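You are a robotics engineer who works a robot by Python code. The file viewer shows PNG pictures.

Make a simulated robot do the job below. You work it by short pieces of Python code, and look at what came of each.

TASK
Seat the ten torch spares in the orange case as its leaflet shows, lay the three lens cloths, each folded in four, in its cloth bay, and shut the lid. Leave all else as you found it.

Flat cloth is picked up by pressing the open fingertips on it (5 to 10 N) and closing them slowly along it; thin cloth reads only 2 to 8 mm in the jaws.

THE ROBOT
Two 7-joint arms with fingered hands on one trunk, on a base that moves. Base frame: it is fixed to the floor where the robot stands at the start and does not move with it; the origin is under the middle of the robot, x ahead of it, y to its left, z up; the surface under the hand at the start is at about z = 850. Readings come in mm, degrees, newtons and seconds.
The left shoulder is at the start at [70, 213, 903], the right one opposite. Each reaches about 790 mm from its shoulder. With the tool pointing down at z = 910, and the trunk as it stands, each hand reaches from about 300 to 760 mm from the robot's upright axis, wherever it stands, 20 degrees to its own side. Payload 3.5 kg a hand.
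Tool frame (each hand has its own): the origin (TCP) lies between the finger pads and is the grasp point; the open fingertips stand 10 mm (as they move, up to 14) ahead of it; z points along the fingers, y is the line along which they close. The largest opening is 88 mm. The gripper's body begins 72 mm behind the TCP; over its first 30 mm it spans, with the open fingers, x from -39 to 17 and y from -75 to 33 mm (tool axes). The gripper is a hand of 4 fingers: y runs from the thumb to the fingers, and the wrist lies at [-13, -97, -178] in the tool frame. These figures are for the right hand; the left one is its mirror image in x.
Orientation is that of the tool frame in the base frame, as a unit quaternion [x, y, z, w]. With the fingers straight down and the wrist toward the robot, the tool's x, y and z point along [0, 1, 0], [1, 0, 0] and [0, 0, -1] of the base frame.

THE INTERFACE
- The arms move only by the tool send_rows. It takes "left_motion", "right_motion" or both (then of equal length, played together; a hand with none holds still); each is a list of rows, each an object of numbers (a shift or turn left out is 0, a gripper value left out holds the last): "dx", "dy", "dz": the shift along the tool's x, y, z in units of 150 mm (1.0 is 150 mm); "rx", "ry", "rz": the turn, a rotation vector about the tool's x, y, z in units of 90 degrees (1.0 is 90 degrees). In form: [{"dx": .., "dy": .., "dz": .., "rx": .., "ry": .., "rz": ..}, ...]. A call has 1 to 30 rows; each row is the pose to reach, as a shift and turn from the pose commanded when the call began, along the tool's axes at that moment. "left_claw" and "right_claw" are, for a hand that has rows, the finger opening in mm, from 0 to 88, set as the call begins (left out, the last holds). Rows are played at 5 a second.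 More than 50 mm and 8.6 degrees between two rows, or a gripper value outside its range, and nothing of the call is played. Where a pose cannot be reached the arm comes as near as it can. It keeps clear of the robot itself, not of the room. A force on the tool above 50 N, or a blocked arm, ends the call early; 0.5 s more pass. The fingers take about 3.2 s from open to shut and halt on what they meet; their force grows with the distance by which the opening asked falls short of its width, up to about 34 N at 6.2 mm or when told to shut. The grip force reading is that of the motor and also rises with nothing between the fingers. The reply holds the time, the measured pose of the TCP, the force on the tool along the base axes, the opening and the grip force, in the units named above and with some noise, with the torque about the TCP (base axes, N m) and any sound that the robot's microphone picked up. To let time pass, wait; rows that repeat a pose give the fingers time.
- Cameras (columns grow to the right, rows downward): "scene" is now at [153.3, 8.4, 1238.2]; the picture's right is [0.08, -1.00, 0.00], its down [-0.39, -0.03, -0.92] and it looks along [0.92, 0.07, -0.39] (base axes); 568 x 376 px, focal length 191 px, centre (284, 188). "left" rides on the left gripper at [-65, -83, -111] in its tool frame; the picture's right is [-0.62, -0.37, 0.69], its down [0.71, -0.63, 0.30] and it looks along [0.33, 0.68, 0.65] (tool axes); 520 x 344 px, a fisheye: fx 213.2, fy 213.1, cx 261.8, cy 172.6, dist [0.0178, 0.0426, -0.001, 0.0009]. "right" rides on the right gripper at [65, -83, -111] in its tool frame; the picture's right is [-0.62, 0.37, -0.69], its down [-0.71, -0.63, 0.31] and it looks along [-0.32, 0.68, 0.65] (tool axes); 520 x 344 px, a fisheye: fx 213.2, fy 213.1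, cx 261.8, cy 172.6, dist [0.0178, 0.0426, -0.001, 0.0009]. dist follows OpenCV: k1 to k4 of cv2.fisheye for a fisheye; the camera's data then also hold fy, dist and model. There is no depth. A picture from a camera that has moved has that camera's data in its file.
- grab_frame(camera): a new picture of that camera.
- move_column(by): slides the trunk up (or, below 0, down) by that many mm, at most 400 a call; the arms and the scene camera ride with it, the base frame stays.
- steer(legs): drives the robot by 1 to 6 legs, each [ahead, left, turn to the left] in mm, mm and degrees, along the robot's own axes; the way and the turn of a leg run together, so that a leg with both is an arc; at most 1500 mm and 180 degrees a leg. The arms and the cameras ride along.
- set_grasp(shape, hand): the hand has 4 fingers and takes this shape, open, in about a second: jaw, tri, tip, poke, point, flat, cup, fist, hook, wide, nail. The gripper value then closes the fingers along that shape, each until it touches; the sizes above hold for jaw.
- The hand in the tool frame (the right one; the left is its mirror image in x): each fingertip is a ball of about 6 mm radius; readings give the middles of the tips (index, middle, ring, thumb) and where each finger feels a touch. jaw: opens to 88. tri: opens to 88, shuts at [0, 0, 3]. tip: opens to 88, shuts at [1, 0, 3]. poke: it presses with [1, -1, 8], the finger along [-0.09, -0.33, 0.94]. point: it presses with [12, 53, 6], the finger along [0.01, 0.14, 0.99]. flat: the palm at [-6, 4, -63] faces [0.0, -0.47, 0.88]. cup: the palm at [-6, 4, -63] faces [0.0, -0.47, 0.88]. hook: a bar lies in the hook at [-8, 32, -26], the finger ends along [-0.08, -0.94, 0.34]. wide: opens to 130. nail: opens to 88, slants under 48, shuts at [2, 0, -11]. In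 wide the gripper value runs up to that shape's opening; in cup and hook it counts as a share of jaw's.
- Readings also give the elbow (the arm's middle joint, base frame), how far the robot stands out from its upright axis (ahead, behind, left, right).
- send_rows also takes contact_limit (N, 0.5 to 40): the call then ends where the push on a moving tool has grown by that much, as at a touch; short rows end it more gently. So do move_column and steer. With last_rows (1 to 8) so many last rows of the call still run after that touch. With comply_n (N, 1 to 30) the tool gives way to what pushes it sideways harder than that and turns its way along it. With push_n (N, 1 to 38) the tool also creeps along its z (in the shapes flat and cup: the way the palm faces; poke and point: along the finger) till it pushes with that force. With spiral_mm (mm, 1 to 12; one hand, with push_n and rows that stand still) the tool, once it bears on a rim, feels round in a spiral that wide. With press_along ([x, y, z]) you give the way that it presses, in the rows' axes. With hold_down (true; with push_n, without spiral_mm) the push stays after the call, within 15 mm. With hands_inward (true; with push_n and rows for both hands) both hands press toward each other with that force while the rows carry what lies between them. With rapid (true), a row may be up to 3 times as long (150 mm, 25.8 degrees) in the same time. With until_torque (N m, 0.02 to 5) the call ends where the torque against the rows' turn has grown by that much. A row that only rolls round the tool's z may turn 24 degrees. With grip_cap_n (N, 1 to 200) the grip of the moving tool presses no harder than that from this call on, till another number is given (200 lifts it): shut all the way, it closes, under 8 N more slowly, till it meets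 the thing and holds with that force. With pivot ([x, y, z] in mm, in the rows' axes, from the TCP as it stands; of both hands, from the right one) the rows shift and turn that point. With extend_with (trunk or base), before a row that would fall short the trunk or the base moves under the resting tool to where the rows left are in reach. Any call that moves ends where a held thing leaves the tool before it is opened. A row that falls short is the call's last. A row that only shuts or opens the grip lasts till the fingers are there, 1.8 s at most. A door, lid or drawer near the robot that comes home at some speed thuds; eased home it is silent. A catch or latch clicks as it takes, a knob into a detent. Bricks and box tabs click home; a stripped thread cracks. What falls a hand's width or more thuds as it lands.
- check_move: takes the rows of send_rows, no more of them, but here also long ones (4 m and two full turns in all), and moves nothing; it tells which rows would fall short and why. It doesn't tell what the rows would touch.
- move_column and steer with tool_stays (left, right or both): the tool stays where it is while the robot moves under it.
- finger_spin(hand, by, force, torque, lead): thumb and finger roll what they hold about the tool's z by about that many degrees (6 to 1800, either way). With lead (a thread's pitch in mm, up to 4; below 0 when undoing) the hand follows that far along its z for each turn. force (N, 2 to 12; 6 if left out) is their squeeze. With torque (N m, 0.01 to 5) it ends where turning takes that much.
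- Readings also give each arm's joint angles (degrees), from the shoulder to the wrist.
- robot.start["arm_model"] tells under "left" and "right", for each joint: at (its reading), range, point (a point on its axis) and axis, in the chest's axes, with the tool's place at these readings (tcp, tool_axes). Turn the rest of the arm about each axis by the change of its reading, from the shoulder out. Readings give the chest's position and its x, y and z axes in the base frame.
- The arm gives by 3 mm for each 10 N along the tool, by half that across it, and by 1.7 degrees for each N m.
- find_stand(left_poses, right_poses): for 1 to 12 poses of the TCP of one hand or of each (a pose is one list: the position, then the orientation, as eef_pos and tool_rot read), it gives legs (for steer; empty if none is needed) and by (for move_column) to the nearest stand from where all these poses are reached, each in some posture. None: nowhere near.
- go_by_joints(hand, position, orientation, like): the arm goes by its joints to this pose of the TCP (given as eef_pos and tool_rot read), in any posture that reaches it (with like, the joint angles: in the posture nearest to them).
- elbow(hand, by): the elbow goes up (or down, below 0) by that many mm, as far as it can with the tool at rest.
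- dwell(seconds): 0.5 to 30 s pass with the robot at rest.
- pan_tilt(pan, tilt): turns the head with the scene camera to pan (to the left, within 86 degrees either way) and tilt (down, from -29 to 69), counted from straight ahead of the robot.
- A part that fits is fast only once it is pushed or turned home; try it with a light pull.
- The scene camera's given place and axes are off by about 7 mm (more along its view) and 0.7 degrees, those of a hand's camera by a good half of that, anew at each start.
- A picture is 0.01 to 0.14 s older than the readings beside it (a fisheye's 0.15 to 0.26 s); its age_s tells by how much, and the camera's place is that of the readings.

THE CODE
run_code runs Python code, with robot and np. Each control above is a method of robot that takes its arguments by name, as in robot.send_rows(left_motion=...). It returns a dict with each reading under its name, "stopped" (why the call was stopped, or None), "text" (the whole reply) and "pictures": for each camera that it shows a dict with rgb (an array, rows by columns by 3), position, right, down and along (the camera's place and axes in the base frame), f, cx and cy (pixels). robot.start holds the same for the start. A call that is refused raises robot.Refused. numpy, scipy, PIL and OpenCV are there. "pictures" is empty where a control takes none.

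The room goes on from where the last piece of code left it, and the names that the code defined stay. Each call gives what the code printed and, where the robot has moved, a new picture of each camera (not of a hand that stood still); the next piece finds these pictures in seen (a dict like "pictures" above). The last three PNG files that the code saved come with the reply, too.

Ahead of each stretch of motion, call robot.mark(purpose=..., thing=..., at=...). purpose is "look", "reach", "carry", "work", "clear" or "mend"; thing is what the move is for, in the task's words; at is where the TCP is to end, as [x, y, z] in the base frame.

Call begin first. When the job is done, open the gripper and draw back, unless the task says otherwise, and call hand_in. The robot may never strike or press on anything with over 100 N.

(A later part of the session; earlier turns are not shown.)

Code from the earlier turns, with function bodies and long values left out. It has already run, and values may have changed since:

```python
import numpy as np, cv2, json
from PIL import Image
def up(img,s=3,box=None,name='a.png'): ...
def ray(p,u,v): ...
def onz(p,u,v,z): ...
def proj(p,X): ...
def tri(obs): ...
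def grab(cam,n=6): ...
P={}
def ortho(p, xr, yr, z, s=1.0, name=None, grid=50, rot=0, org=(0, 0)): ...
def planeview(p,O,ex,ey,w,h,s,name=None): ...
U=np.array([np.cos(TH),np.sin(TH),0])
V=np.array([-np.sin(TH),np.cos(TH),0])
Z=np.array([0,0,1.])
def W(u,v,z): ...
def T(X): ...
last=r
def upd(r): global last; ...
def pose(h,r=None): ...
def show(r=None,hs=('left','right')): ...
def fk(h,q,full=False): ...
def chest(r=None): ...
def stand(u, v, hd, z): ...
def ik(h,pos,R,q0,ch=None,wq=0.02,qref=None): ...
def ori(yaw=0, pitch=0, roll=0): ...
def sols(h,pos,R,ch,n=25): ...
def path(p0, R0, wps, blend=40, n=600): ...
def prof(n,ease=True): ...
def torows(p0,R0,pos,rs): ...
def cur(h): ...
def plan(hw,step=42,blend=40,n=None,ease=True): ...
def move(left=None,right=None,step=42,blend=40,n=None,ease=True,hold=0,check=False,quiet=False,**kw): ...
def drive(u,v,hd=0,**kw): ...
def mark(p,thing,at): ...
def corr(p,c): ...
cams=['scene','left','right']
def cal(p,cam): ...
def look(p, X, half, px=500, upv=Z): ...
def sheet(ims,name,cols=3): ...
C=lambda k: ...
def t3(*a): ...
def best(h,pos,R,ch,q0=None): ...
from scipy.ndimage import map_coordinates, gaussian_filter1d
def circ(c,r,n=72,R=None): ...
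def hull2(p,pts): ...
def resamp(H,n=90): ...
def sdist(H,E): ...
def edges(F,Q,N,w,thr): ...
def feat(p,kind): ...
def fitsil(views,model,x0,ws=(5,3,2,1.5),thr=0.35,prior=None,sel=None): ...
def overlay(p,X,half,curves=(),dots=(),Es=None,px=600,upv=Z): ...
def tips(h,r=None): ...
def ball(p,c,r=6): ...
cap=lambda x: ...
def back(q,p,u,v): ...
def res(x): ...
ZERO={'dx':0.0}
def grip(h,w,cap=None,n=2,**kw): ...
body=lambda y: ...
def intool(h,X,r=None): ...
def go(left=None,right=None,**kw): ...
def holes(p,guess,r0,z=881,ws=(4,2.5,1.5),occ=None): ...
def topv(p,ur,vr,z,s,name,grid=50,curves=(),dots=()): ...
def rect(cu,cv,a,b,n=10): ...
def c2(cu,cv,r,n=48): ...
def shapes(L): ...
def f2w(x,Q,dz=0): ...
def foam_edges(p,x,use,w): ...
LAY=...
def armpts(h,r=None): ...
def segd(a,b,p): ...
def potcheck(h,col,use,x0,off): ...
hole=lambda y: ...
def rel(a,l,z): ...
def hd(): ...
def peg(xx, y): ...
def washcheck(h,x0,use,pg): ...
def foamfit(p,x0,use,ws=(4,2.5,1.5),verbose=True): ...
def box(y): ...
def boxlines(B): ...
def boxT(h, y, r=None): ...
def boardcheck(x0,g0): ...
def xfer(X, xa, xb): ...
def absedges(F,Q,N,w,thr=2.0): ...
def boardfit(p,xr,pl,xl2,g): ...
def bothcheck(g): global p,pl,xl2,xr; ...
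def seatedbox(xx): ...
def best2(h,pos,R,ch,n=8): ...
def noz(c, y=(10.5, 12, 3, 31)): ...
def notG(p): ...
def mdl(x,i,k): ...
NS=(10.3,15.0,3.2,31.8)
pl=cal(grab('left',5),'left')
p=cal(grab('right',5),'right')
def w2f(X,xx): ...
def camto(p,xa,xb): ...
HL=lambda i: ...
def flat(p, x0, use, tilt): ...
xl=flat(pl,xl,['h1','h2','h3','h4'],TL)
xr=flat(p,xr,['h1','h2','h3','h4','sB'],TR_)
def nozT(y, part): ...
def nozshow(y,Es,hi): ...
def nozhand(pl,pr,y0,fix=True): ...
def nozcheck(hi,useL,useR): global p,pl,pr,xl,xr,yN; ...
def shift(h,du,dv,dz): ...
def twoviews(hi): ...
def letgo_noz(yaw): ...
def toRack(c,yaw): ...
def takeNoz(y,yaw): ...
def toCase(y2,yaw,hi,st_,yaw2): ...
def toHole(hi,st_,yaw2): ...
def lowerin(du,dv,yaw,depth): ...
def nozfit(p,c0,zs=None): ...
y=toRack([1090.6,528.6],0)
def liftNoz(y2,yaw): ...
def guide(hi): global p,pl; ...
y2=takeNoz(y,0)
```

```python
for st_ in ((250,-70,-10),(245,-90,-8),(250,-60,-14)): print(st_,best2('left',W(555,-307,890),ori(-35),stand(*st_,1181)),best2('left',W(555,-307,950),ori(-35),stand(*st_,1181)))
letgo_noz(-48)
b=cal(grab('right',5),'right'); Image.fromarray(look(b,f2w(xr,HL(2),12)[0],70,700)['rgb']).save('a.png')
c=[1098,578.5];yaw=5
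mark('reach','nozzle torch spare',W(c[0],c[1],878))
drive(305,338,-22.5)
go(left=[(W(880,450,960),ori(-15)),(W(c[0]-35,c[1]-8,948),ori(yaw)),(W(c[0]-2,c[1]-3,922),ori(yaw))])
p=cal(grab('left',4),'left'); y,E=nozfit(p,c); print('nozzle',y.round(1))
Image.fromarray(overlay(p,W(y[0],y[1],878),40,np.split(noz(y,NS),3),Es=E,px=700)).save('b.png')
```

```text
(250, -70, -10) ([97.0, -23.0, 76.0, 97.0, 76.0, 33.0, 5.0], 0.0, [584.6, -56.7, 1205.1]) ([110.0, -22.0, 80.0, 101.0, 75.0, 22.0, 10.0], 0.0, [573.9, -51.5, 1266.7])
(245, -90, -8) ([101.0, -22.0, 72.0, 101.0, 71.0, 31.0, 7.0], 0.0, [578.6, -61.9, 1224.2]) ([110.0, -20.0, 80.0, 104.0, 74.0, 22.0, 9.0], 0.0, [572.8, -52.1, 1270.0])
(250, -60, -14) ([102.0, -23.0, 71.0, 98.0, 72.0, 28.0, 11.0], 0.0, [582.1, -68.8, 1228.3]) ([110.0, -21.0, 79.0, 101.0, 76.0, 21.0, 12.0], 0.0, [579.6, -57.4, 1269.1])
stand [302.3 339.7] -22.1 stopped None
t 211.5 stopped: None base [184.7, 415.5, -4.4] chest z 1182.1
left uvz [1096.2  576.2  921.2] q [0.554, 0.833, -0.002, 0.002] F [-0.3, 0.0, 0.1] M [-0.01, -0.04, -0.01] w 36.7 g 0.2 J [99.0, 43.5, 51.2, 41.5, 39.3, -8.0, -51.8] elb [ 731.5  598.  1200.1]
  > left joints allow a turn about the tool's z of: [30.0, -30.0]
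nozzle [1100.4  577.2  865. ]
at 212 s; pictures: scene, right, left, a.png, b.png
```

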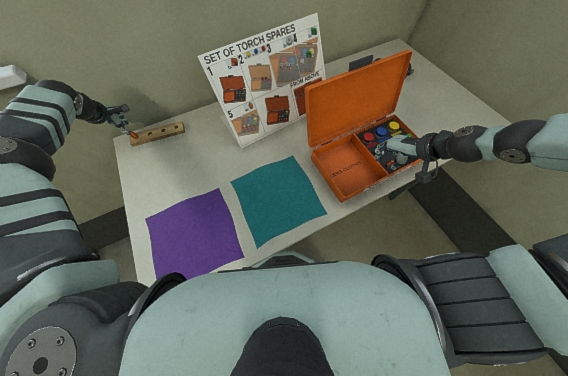

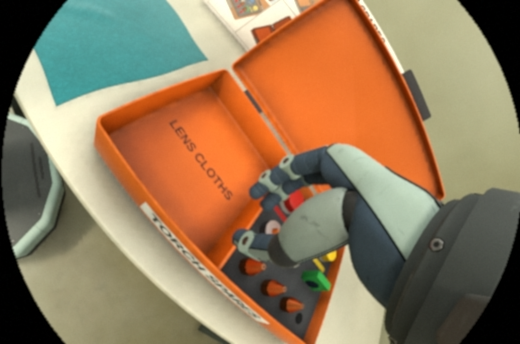

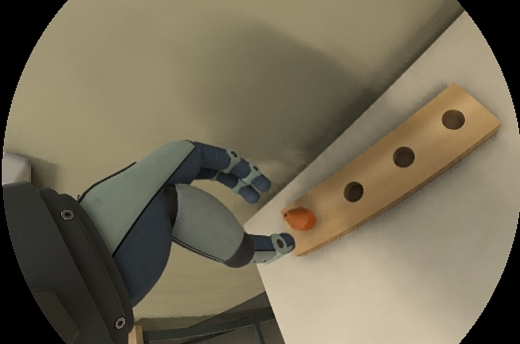

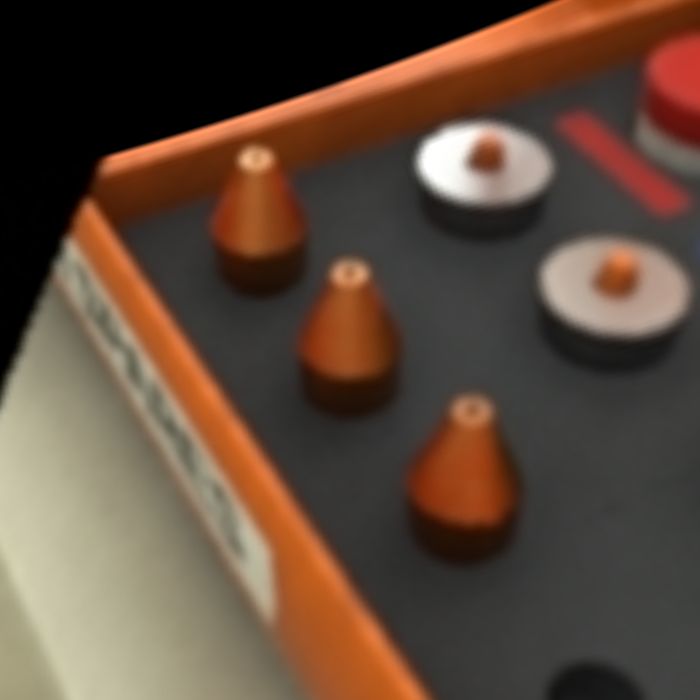

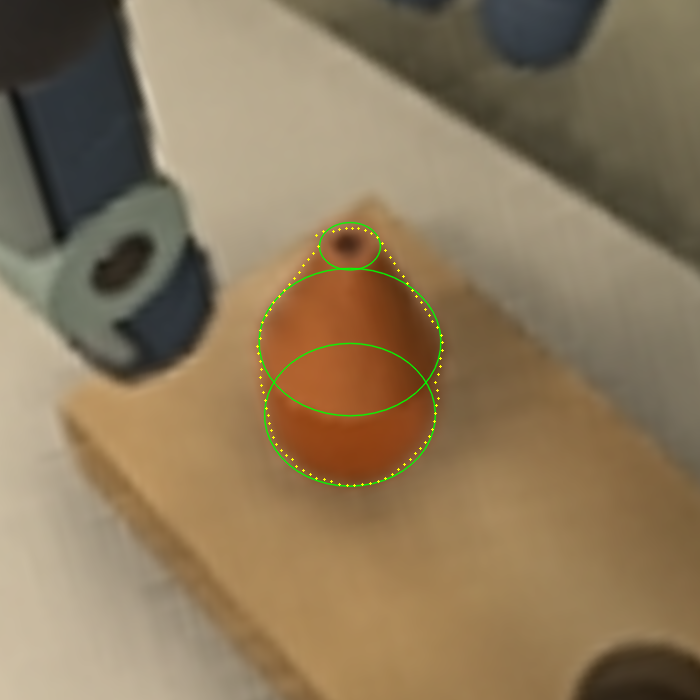

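```python
y2=takeNoz(y,5); liftNoz(y2,5)
toHole(4,(236,-92,-8),-37)
guide(4)
```

```text
[1100.5  579.6  865. ] [ 2.2   0.58 13.21]
t 215.0 stopped: None base [184.7, 415.5, -4.4] chest z 1182.1
left uvz [1099.5  579.2  877.9] q [0.554, 0.832, 0.001, -0.002] F [-0.3, -0.3, 0.1] M [0.02, -0.02, 0.0] w 18.2 g 8.3 J [91.4, 40.4, 50.5, 34.6, 33.7, -10.3, -50.2] elb [ 736.   582.9 1170. ]
  > left_touch: [[-6.3, 12.5, 2.6], [3.8, 9.2, 2.2], -, [-1.5, -7.5, 1.7]]
  > left joints allow a turn about the tool's z of: [20.0, -20.0]
[[-8.4, 15.7, 2.8], [8.0, 12.2, 2.6], [21.3, -6.2, -51.0], [-0.8, -11.9, 1.0]]
w 14.9
stand [239.1 -90.5] -8.3 stopped None
t 226.1 stopped: None base [255.3, -13.5, 9.4] chest z 1182.1
left uvz [ 555.1 -304.7  911.7] q [0.815, 0.579, -0.001, 0.0] F [0.0, 0.0, -0.2] M [0.01, 0.01, 0.0] w 14.9 g 8.2 J [111.7, -21.8, 70.0, 105.6, 63.2, 24.5, 9.1] elb [ 563.   -57.8 1270.9]
  > left_touch: [[-6.3, 11.5, 2.8], [3.7, 9.1, 3.4], -, [-0.7, -8.0, 2.3]]
  > left joints allow a turn about the tool's z of: [130.0, -10.0]
hole [ 553.5 -307.7  877. ] view right = [ 0. -1.] 12.5 px/mm
hole [ 559.4 -309.9  880.4] view right = [ 0.87 -0.49] 12.5 px/mm
at 226 s; pictures: scene, right, left, a.png
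```

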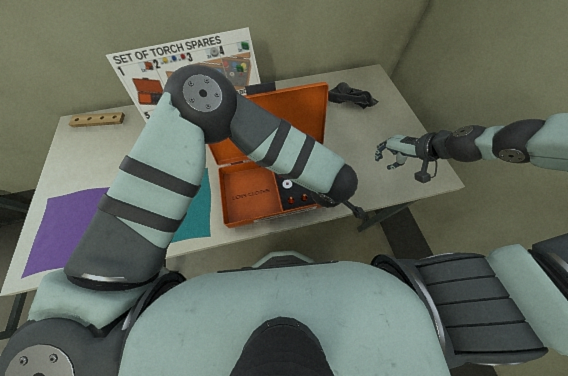

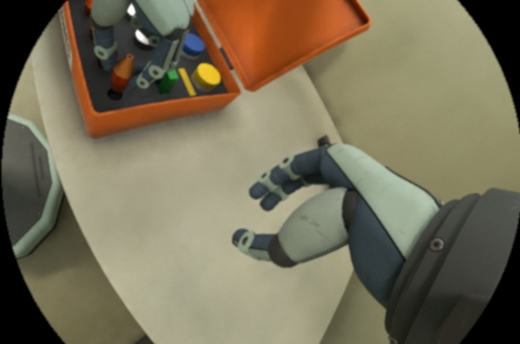

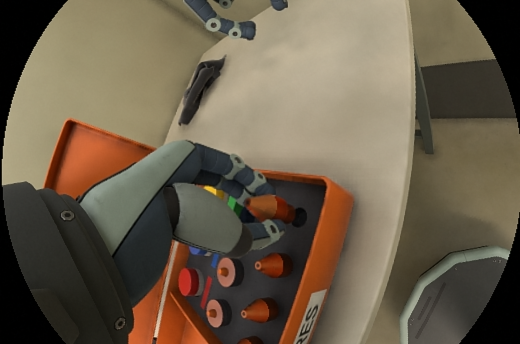

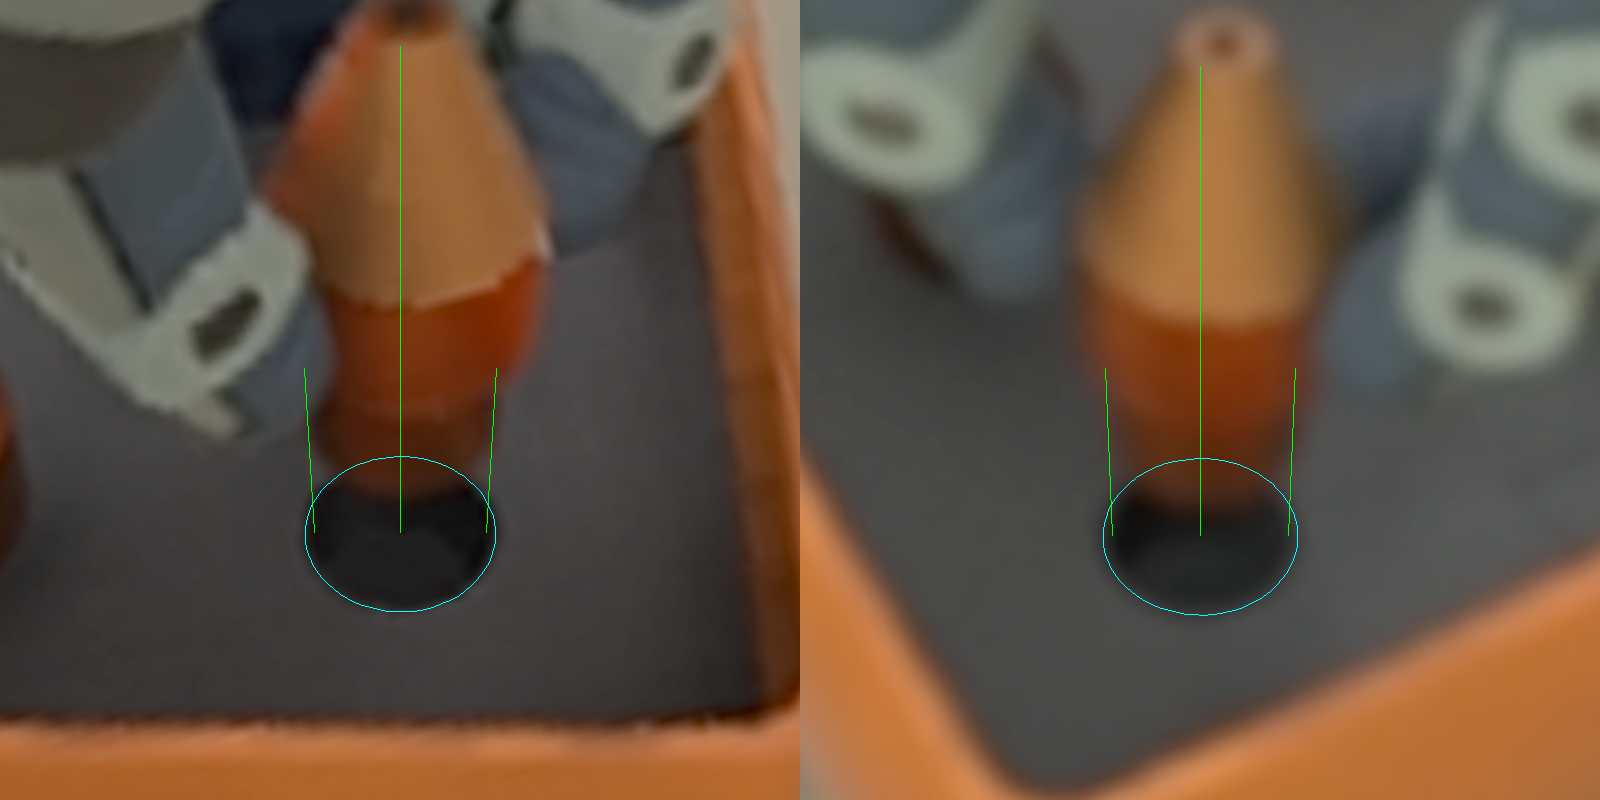

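```python
lowerin(-0.7,0,-37,28)
a,b=twoviews(4)
```

```text
t 228.4 stopped: stopped in row 9 (left hand): the force on the tool changed by as much as was asked; the commanded pose now lies on the row's line, as far along as the tool got base [255.3, -13.5, 9.4] chest z 1182.6
left uvz [ 554.2 -305.3  889.3] q [0.815, 0.579, -0.001, 0.0] F [0.3, 0.0, 0.4] M [-0.02, 0.0, -0.01] w 14.4 g 10.6 J [105.6, -21.9, 68.9, 103.6, 64.6, 28.8, 6.9] elb [ 571.   -59.2 1243.9]
  > left_touch: [[-5.7, 10.4, 3.0], [5.3, 8.9, 3.0], -, [-0.5, -8.1, 2.2]]
  > left joints allow a turn about the tool's z of: [130.0, -10.0]
  > stopped in row 9 (left hand): the force on the tool changed by as much as was asked; the commanded pose now lies on the row's line, as far along as the tool got
at 228 s; pictures: scene, left, a.png
```

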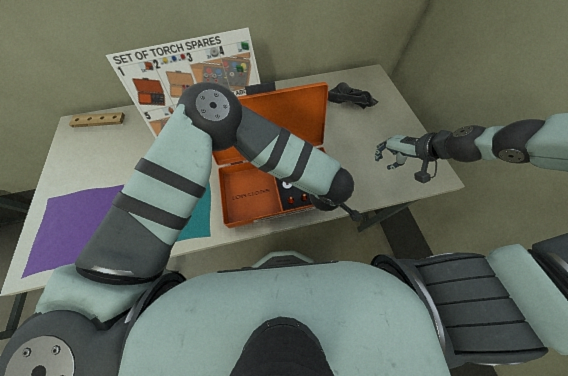

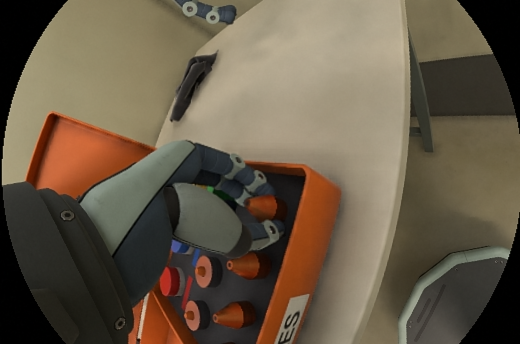

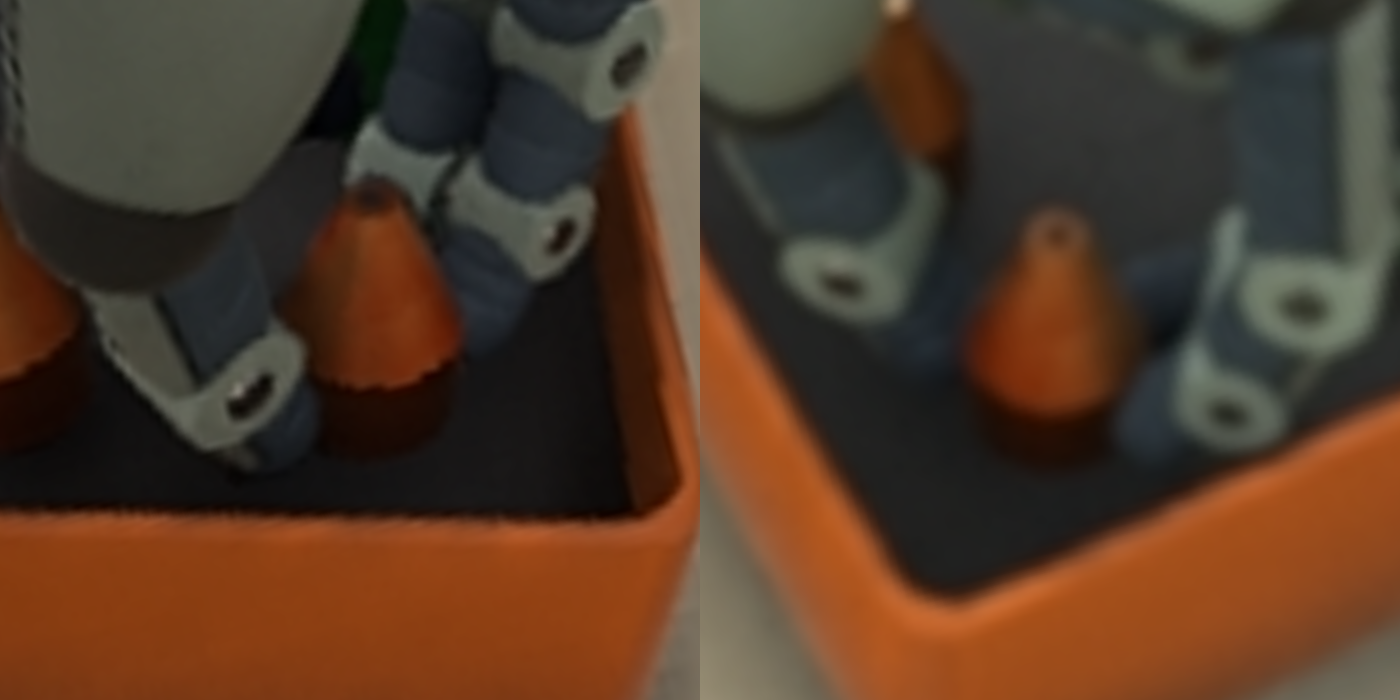

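```python
mark('clear','nozzle torch spare',rel(420,110,965))
r=upd(robot.send_rows(left_motion=[{'dz':-0.3/150}]*2,left_claw=25))
go(left=[(shift('left',0,0,55),ori(-37)),(rel(420,110,965),ori(-18))],blend=18,step=36,left_claw=30)
for c in cams: P['22'+c]=grab(c,6)
sheet([look(C('22right'),W(620,-245,890),120,800),look(C('22left'),W(620,-245,890),120,800)],'a.png',2)
def bright(im,g=0.55): return (255*(im/255.)**g).astype(np.uint8)
sheet([bright(look(C(k),W(985,-555,865),130,520)['rgb']) for k in ('12scene','22scene','3right','9right','6right','22left')],'b.png',3)
```

```text
t 232.8 stopped: None base [255.3, -13.5, 9.4] chest z 1181.8
left uvz [671.8 -41.  965.6] q [0.71, 0.705, 0.001, 0.003] F [0.2, 0.1, 0.0] M [-0.02, 0.0, -0.02] w 29.8 g 0.1 J [119.6, 32.5, 63.1, 136.0, 65.2, 27.3, -0.2] elb [ 587.7  213.3 1300.1]
  > left joints allow a turn about the tool's z of: [190.0, -210.0]
at 233 s; pictures: scene, left, a.png, b.png
```

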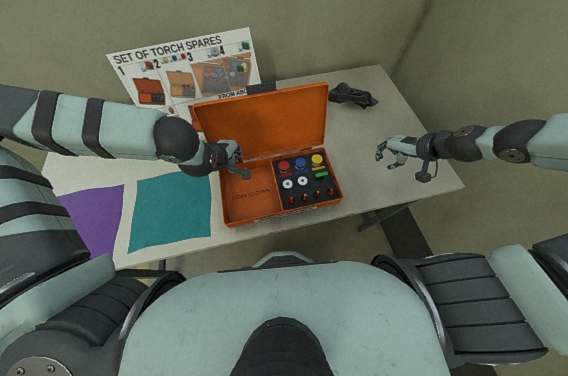

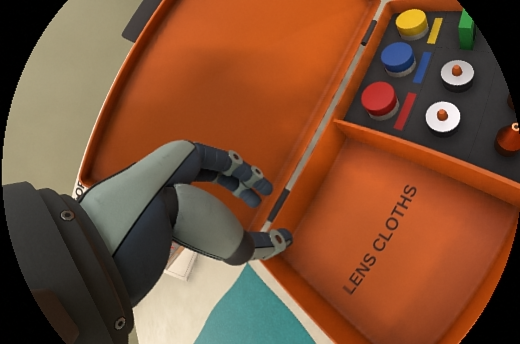

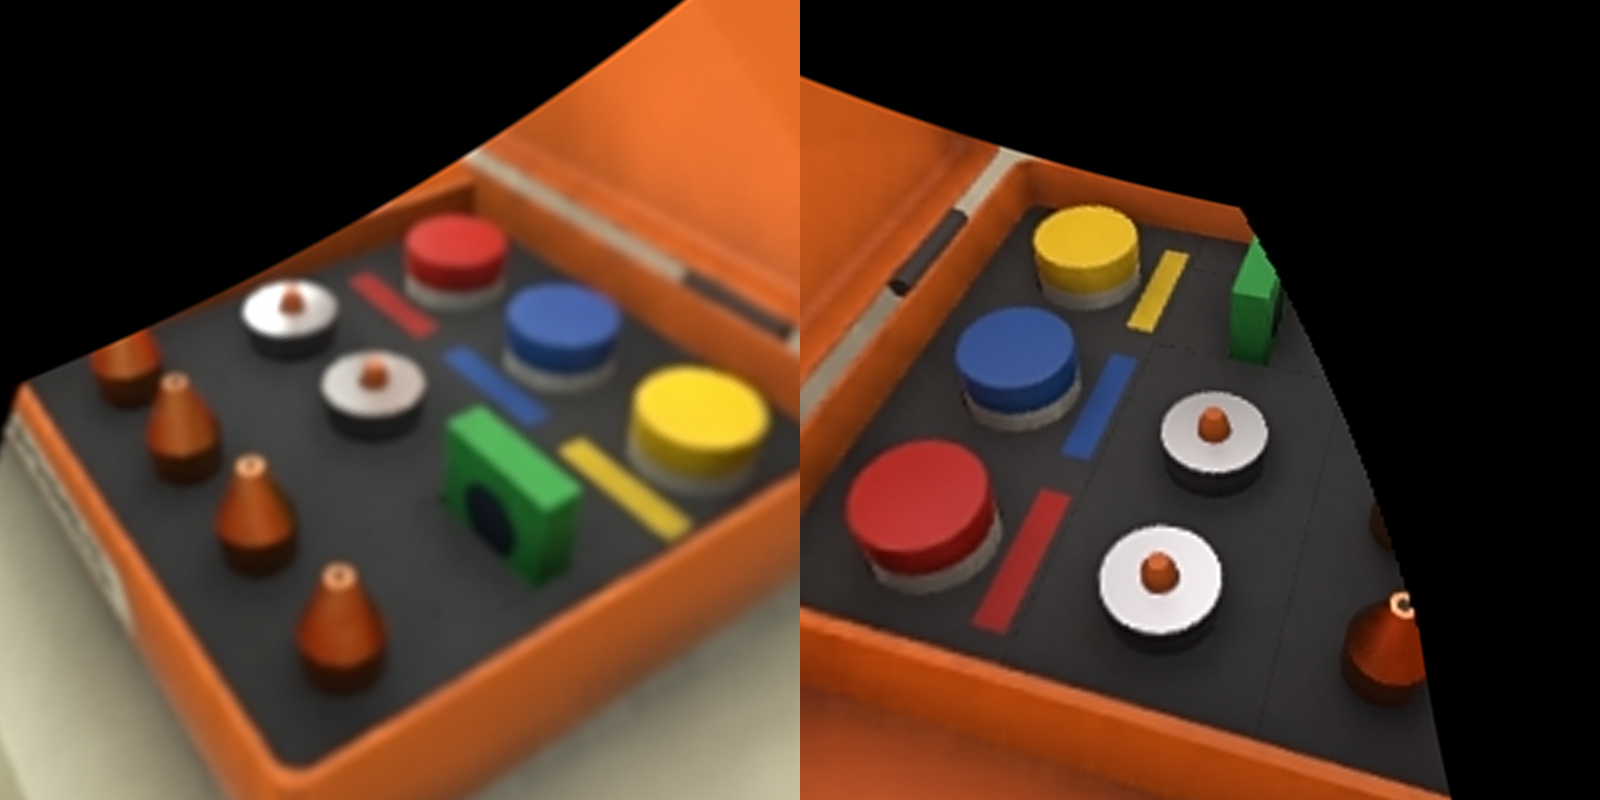

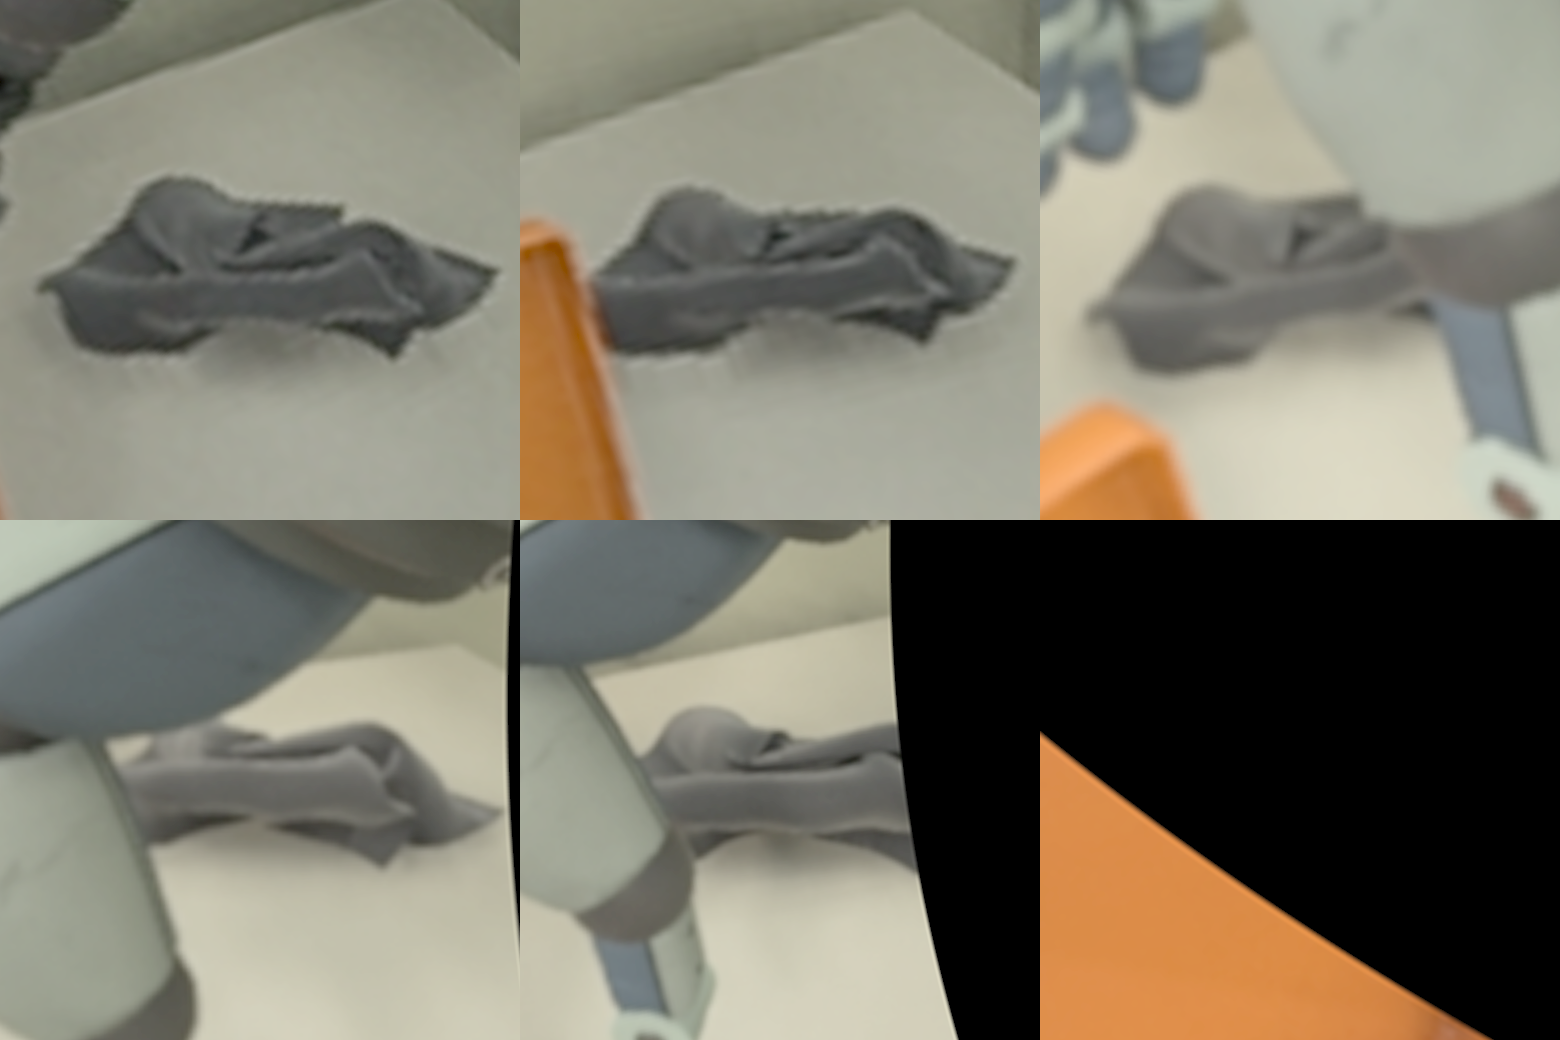

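```python
mark('reach','teal lens cloth',W(742,95,860))
drive(165,203,0)
P['23scene']=grab('scene',4)
go(right=[(W(660,20,965),ori(18)),(W(735,94,905),ori(8))],left=[(W(680,315,945),ori(-10)),(W(737,310,905),ori(-8))],left_claw=24,right_claw=24)
for c in cams: P['24'+c]=grab(c,4)
a=topv(C('24left'),(690,790),(260,360),851,7,None,grid=10,dots=[W(*T(t)[:2],851) for t in tips('left')[[0,1,3]]]);b=topv(C('24right'),(690,790),(45,145),851,7,None,grid=10,dots=[W(*T(t)[:2],851) for t in tips('right')[[0,1,3]]])
sheet([a,b],'a.png',2); print(last['left_fingertips'],last['right_fingertips'])
```

```text
stand [161.  200.2] 0.1 stopped None
t 238.4 stopped: None base [92.5, 239.7, 17.8] chest z 1182.0
left uvz [737.4 308.7 905.3] q [0.647, 0.763, 0.001, 0.001] F [0.1, 0.0, 0.0] M [0.0, 0.0, -0.01] w 25.2 g 0.1 J [104.7, 26.2, 59.8, 96.0, 46.4, 21.8, -31.6] elb [ 501.9  523.2 1238.1]
right uvz [734.8  93.4 905.1] q [0.532, 0.847, -0.001, 0.003] F [0.0, 0.3, 0.2] M [-0.05, 0.0, -0.03] w 25.7 g 0.1 J [123.4, 5.2, 23.1, 99.6, 18.7, 12.3, -9.0] elb [ 493.3  -26.3 1322.2]
  > left joints allow a turn about the tool's z of: [120.0, -80.0]
  > right joints allow a turn about the tool's z of: [80.0, -120.0]
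[[-7.2, 18.5, 3.2], [7.0, 17.6, 3.2], [21.7, -5.6, -45.4], [0.1, -18.1, 2.3]] [[6.8, 18.5, 3.6], [-7.3, 18.8, 2.2], [-20.4, -6.1, -46.8], [-0.5, -18.3, 1.8]]
at 238 s; pictures: scene, right, left, a.png
```

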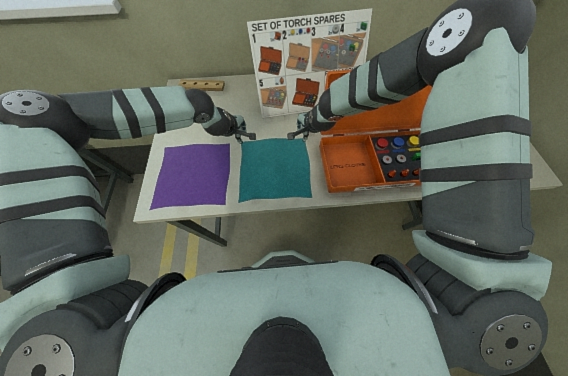

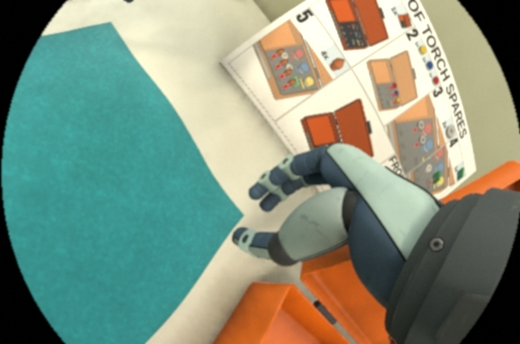

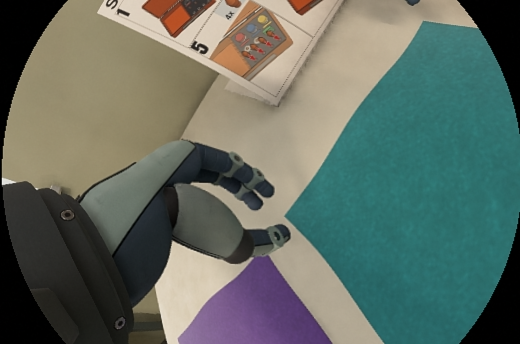

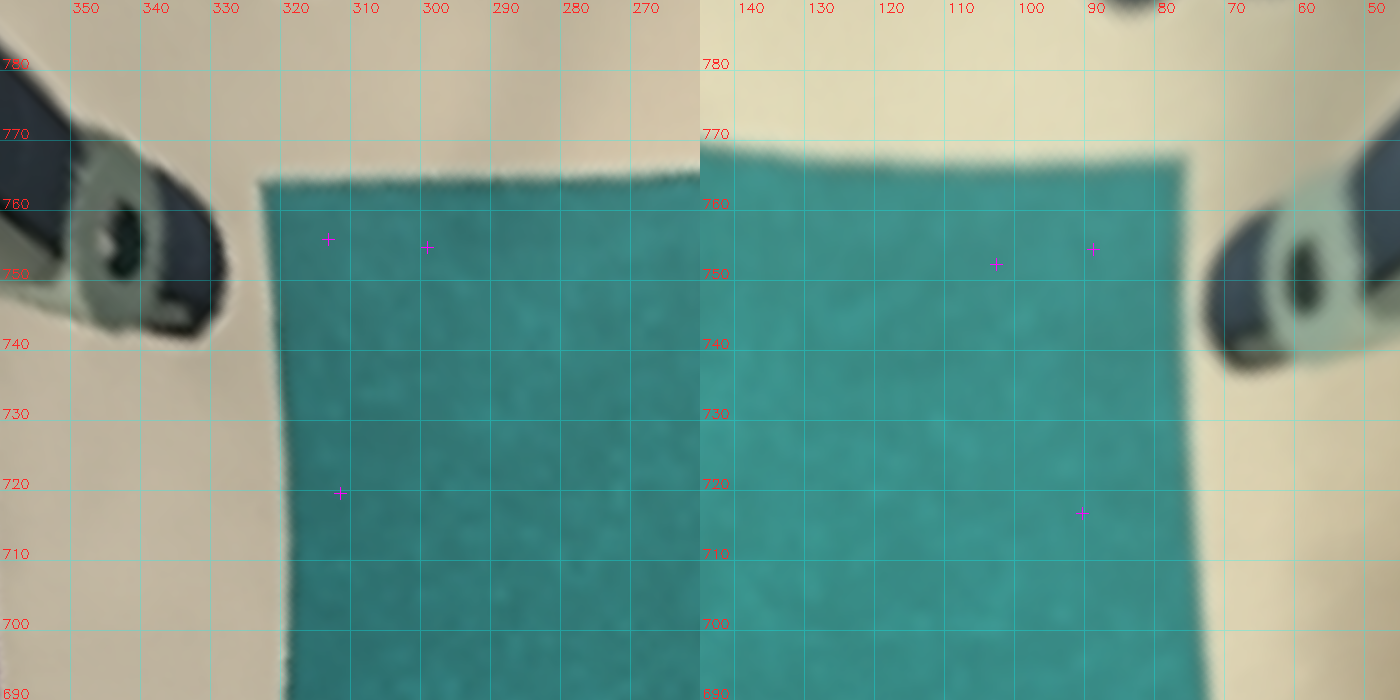

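```python
def pinch(L=None,R=None,push=7,w=0,cap=20,z=865):
    go(left=[(W(L[0],L[1],z+14),ori(L[2])),(W(L[0],L[1],z),ori(L[2]))] if L else None,right=[(W(R[0],R[1],z+14),ori(R[2])),(W(R[0],R[1],z),ori(R[2]))] if R else None,step=18,blend=10,quiet=True)
    hs=[h for h,a in(('left',L),('right',R)) if a]
    r=upd(robot.send_rows(**{h+'_motion':[dict(ZERO)]*5 for h in hs},push_n=push)); show(r,hs)
    r=upd(robot.send_rows(**{h+'_motion':[dict(ZERO)]*7 for h in hs},**{h+'_claw':w for h in hs},push_n=push,grip_cap_n=cap)); show(r,hs)
def handviews(name='a.png',half=60,px=750,g=1):
    o=[]
    for h in('left','right'):
        q=cal(grab(h,3),h); o.append(bright(look(q,pose(h)[0]-5*Z,half,px)['rgb'],g))
    sheet(o,name,2)
mark('reach','teal lens cloth',W(745,90,860))
pinch((742,308,-8),(745,90,8))
handviews()
```

```text
t 241.1 stopped: None base [92.5, 239.7, 17.8] chest z 1182.0
left uvz [742.2 307.9 860.5] q [0.643, 0.766, 0.0, 0.002] F [-0.6, -0.6, 9.2] M [-0.04, 0.06, -0.01] w 22.1 g 0.1 J [99.1, 23.9, 56.8, 91.0, 40.3, 23.7, -34.0] elb [ 509.7  512.2 1211.1]
right uvz [745.2  90.4 862.2] q [0.532, 0.847, 0.004, -0.001] F [0.2, 1.6, 4.8] M [-0.04, -0.02, -0.04] w 18.5 g 2.5 J [115.4, 4.6, 21.3, 93.2, 15.4, 14.3, -11.0] elb [ 510.7  -24.4 1283.9]
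  > left joints allow a turn about the tool's z of: [110.0, -80.0]
  > right joints allow a turn about the tool's z of: [80.0, -110.0]
t 244.4 stopped: None base [92.4, 239.7, 17.8] chest z 1181.9
left uvz [741.9 307.8 859.3] q [0.643, 0.766, 0.0, 0.003] F [1.0, -1.3, 6.3] M [-0.05, -0.02, -0.01] w 0.0 g 20.3 J [99.0, 23.9, 56.7, 90.9, 40.1, 23.9, -34.0] elb [ 509.8  512.  1210.1]
right uvz [745.   91.6 863.1] q [0.531, 0.847, 0.005, -0.002] F [-1.5, 2.0, 7.5] M [0.02, 0.0, -0.02] w 0.2 g 19.9 J [115.5, 4.6, 21.4, 93.3, 15.3, 14.3, -11.0] elb [ 509.7  -24.3 1285. ]
  > left joints allow a turn about the tool's z of: [110.0, -80.0]
  > right joints allow a turn about the tool's z of: [80.0, -110.0]
at 245 s; pictures: scene, right, left, a.png
```

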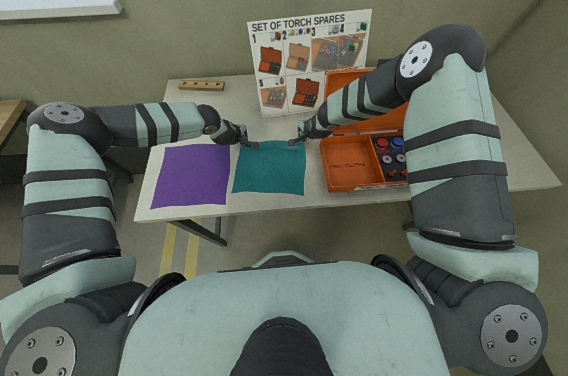

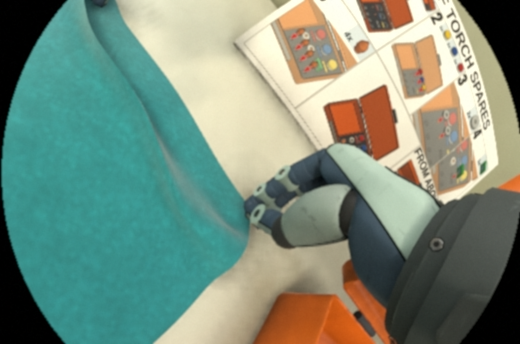

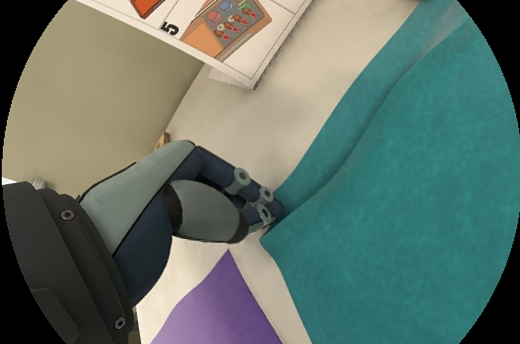

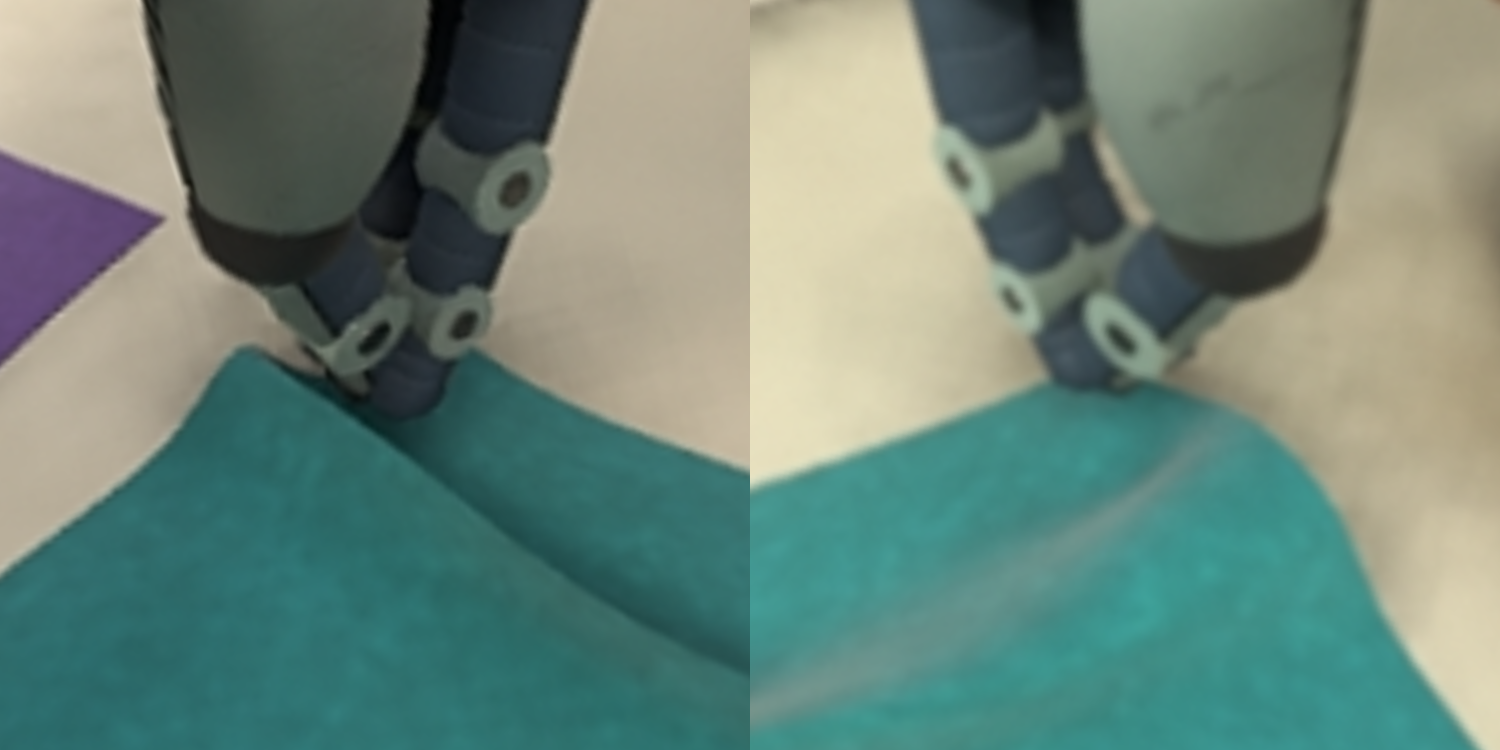

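```python
p=cal(grab('scene',4),'scene'); topv(p,(470,830),(20,400),851,2.5,'b.png',grid=25)
mark('work','teal lens cloth',W(520,90,865))
go(left=[(W(735,308,885),ori(-8))],right=[(W(738,91,888),ori(8))],step=10)
handviews(); print(last['left_fingertips'],last['right_fingertips'])
```

```text
t 245.5 stopped: stopped in row 4 (right hand): the held thing left the tool; the commanded pose is now the measured one base [92.5, 239.7, 17.8] chest z 1181.8
left uvz [736.  309.  876.4] q [0.643, 0.766, -0.001, 0.001] F [-0.2, -0.4, -0.3] M [0.04, -0.05, 0.02] w 0.0 g 20.3 J [101.8, 24.9, 57.3, 94.3, 42.8, 23.6, -31.8] elb [ 507.1  517.  1222.9]
right uvz [739.1  89.8 879. ] q [0.532, 0.847, -0.002, 0.001] F [0.1, 0.4, 0.1] M [-0.05, 0.0, -0.03] w 0.0 g 19.5 J [119.0, 4.8, 21.8, 96.4, 16.9, 13.5, -10.1] elb [ 503.2  -25.2 1300.8]
  > left joints allow a turn about the tool's z of: [120.0, -80.0]
  > right joints allow a turn about the tool's z of: [80.0, -110.0]
  > stopped in row 4 (right hand): the held thing left the tool; the commanded pose is now the measured one
[[-7.4, -0.9, 2.2], [8.9, 0.0, 1.4], [21.4, -5.2, -55.5], [0.7, -1.2, 1.9]] [[4.9, 5.4, 3.4], [-7.7, -0.4, 0.4], [-22.5, -3.4, -55.7], [2.5, 2.6, -0.6]]
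at 246 s; pictures: scene, right, left, b.png, a.png
```

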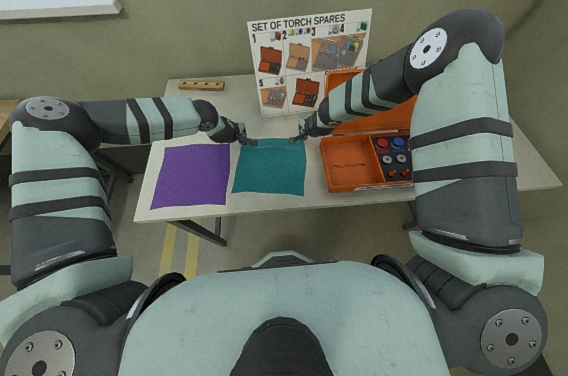

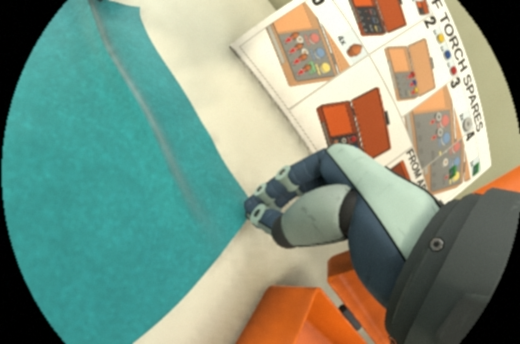

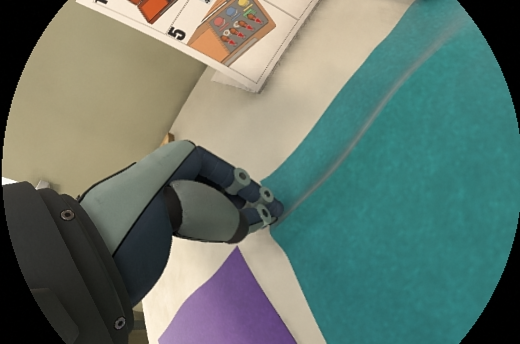

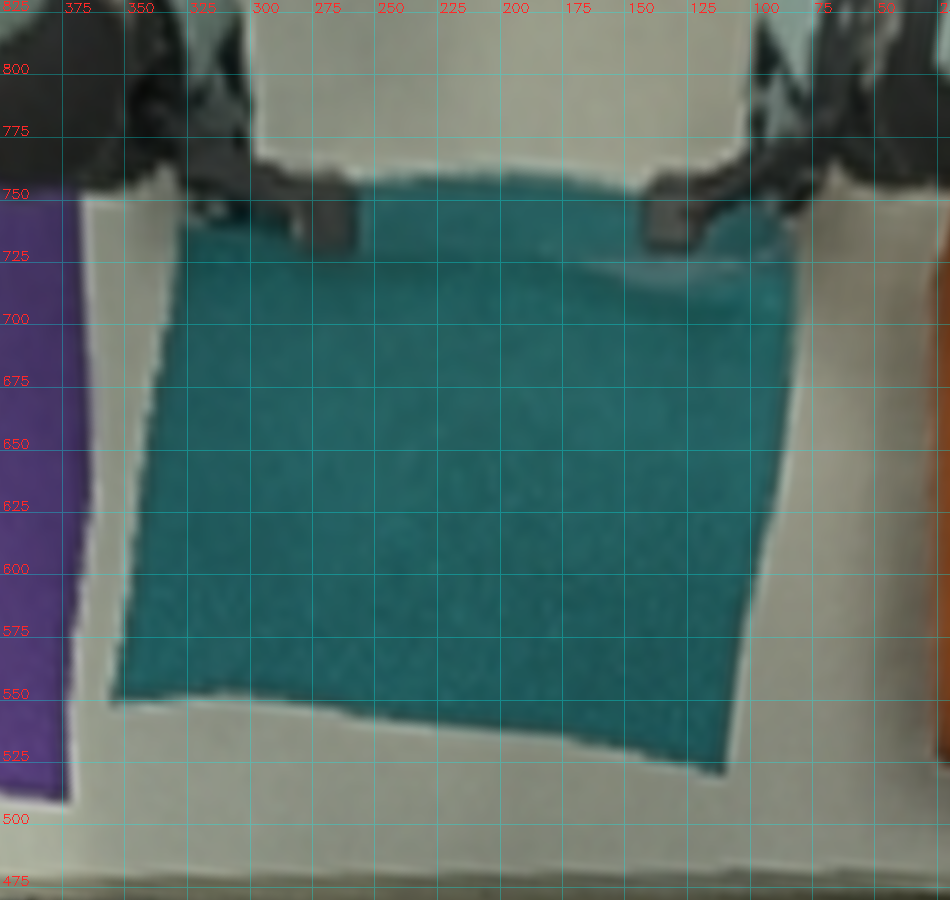

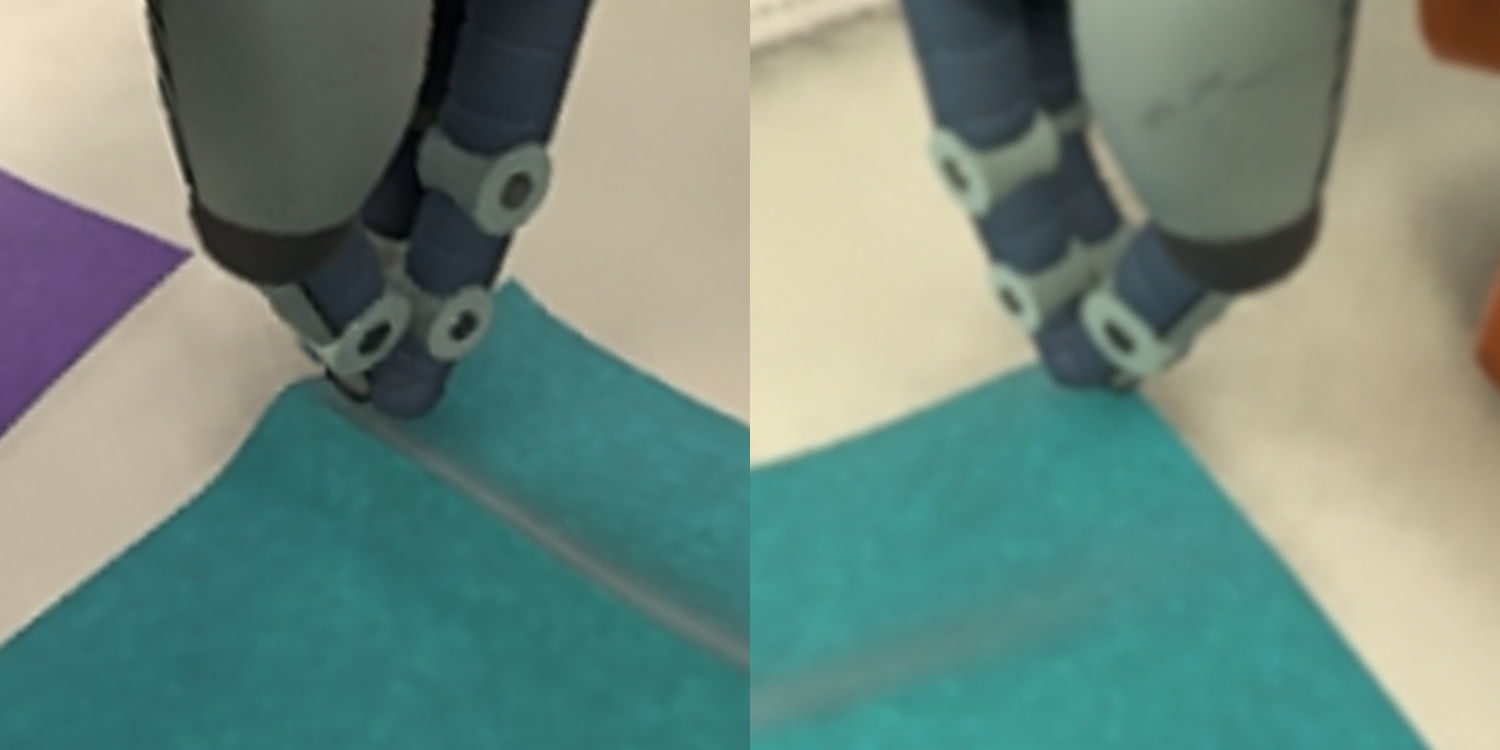

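```python
pl=cal(grab('left',4),'left');pr=cal(grab('right',4),'right');ps=cal(grab('scene',4),'scene')
sheet([look(pr,pose('left')[0]-15*Z,60,750),look(pl,pose('right')[0]-15*Z,60,750)],'a.png',2)
sheet([topv(q,(660,800),(50,360),851,4.5,None,grid=20) for q in (pl,pr)],'b.png',1)
print(last['text'])
```

```text
clock: 245.5
left_eef_pos: [607.2, 518.1, 876.4]
left_tool_rot: [0.643, 0.766, -0.001, 0.001]
left_force: [-0.2, -0.4, -0.3]
left_moment: [0.04, -0.05, 0.02]
left_gripper_width: 0.0
left_grip_force: 20.3
left_shape: tri
left_fingertips: [[-7.4, -0.9, 2.2], [8.9, 0.0, 1.4], [21.4, -5.2, -55.5], [0.7, -1.2, 1.9]]
left_joint angles: [101.8, 24.9, 57.3, 94.3, 42.8, 23.6, -31.8]
left_elbow: [325.9, 646.7, 1222.9]
right_eef_pos: [676.8, 310.3, 879.0]
right_tool_rot: [0.532, 0.847, -0.002, 0.001]
right_force: [0.1, 0.4, 0.1]
right_moment: [-0.05, 0.0, -0.03]
right_gripper_width: 0.0
right_grip_force: 19.5
right_shape: tri
right_fingertips: [[4.9, 5.4, 3.4], [-7.7, -0.4, 0.4], [-22.5, -3.4, -55.7], [2.5, 2.6, -0.6]]
right_joint angles: [119.0, 4.8, 21.8, 96.4, 16.9, 13.5, -10.1]
right_elbow: [487.0, 129.0, 1300.8]
left joints allow a turn about the tool's z of: [120.0, -80.0]
right joints allow a turn about the tool's z of: [80.0, -110.0]
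trunk travel left (down, up): [-745.0, 95.0]
robot x, y, heading: [92.5, 239.7, 17.8]
stands out: [620.0, 260.0, 390.0, 290.0]
chest position: [96.9, 243.2, 1181.8]
chest axes: [[0.9523, 0.3052, -0.0034], [-0.3052, 0.9523, -0.0004], [0.0031, 0.0015, 1.0]]
head pan, tilt: [-5.0, 66.0]
stopped in row 4 (right hand): the held thing left the tool; the commanded pose is now the measured one
at 246 s; pictures: a.png, b.png
```

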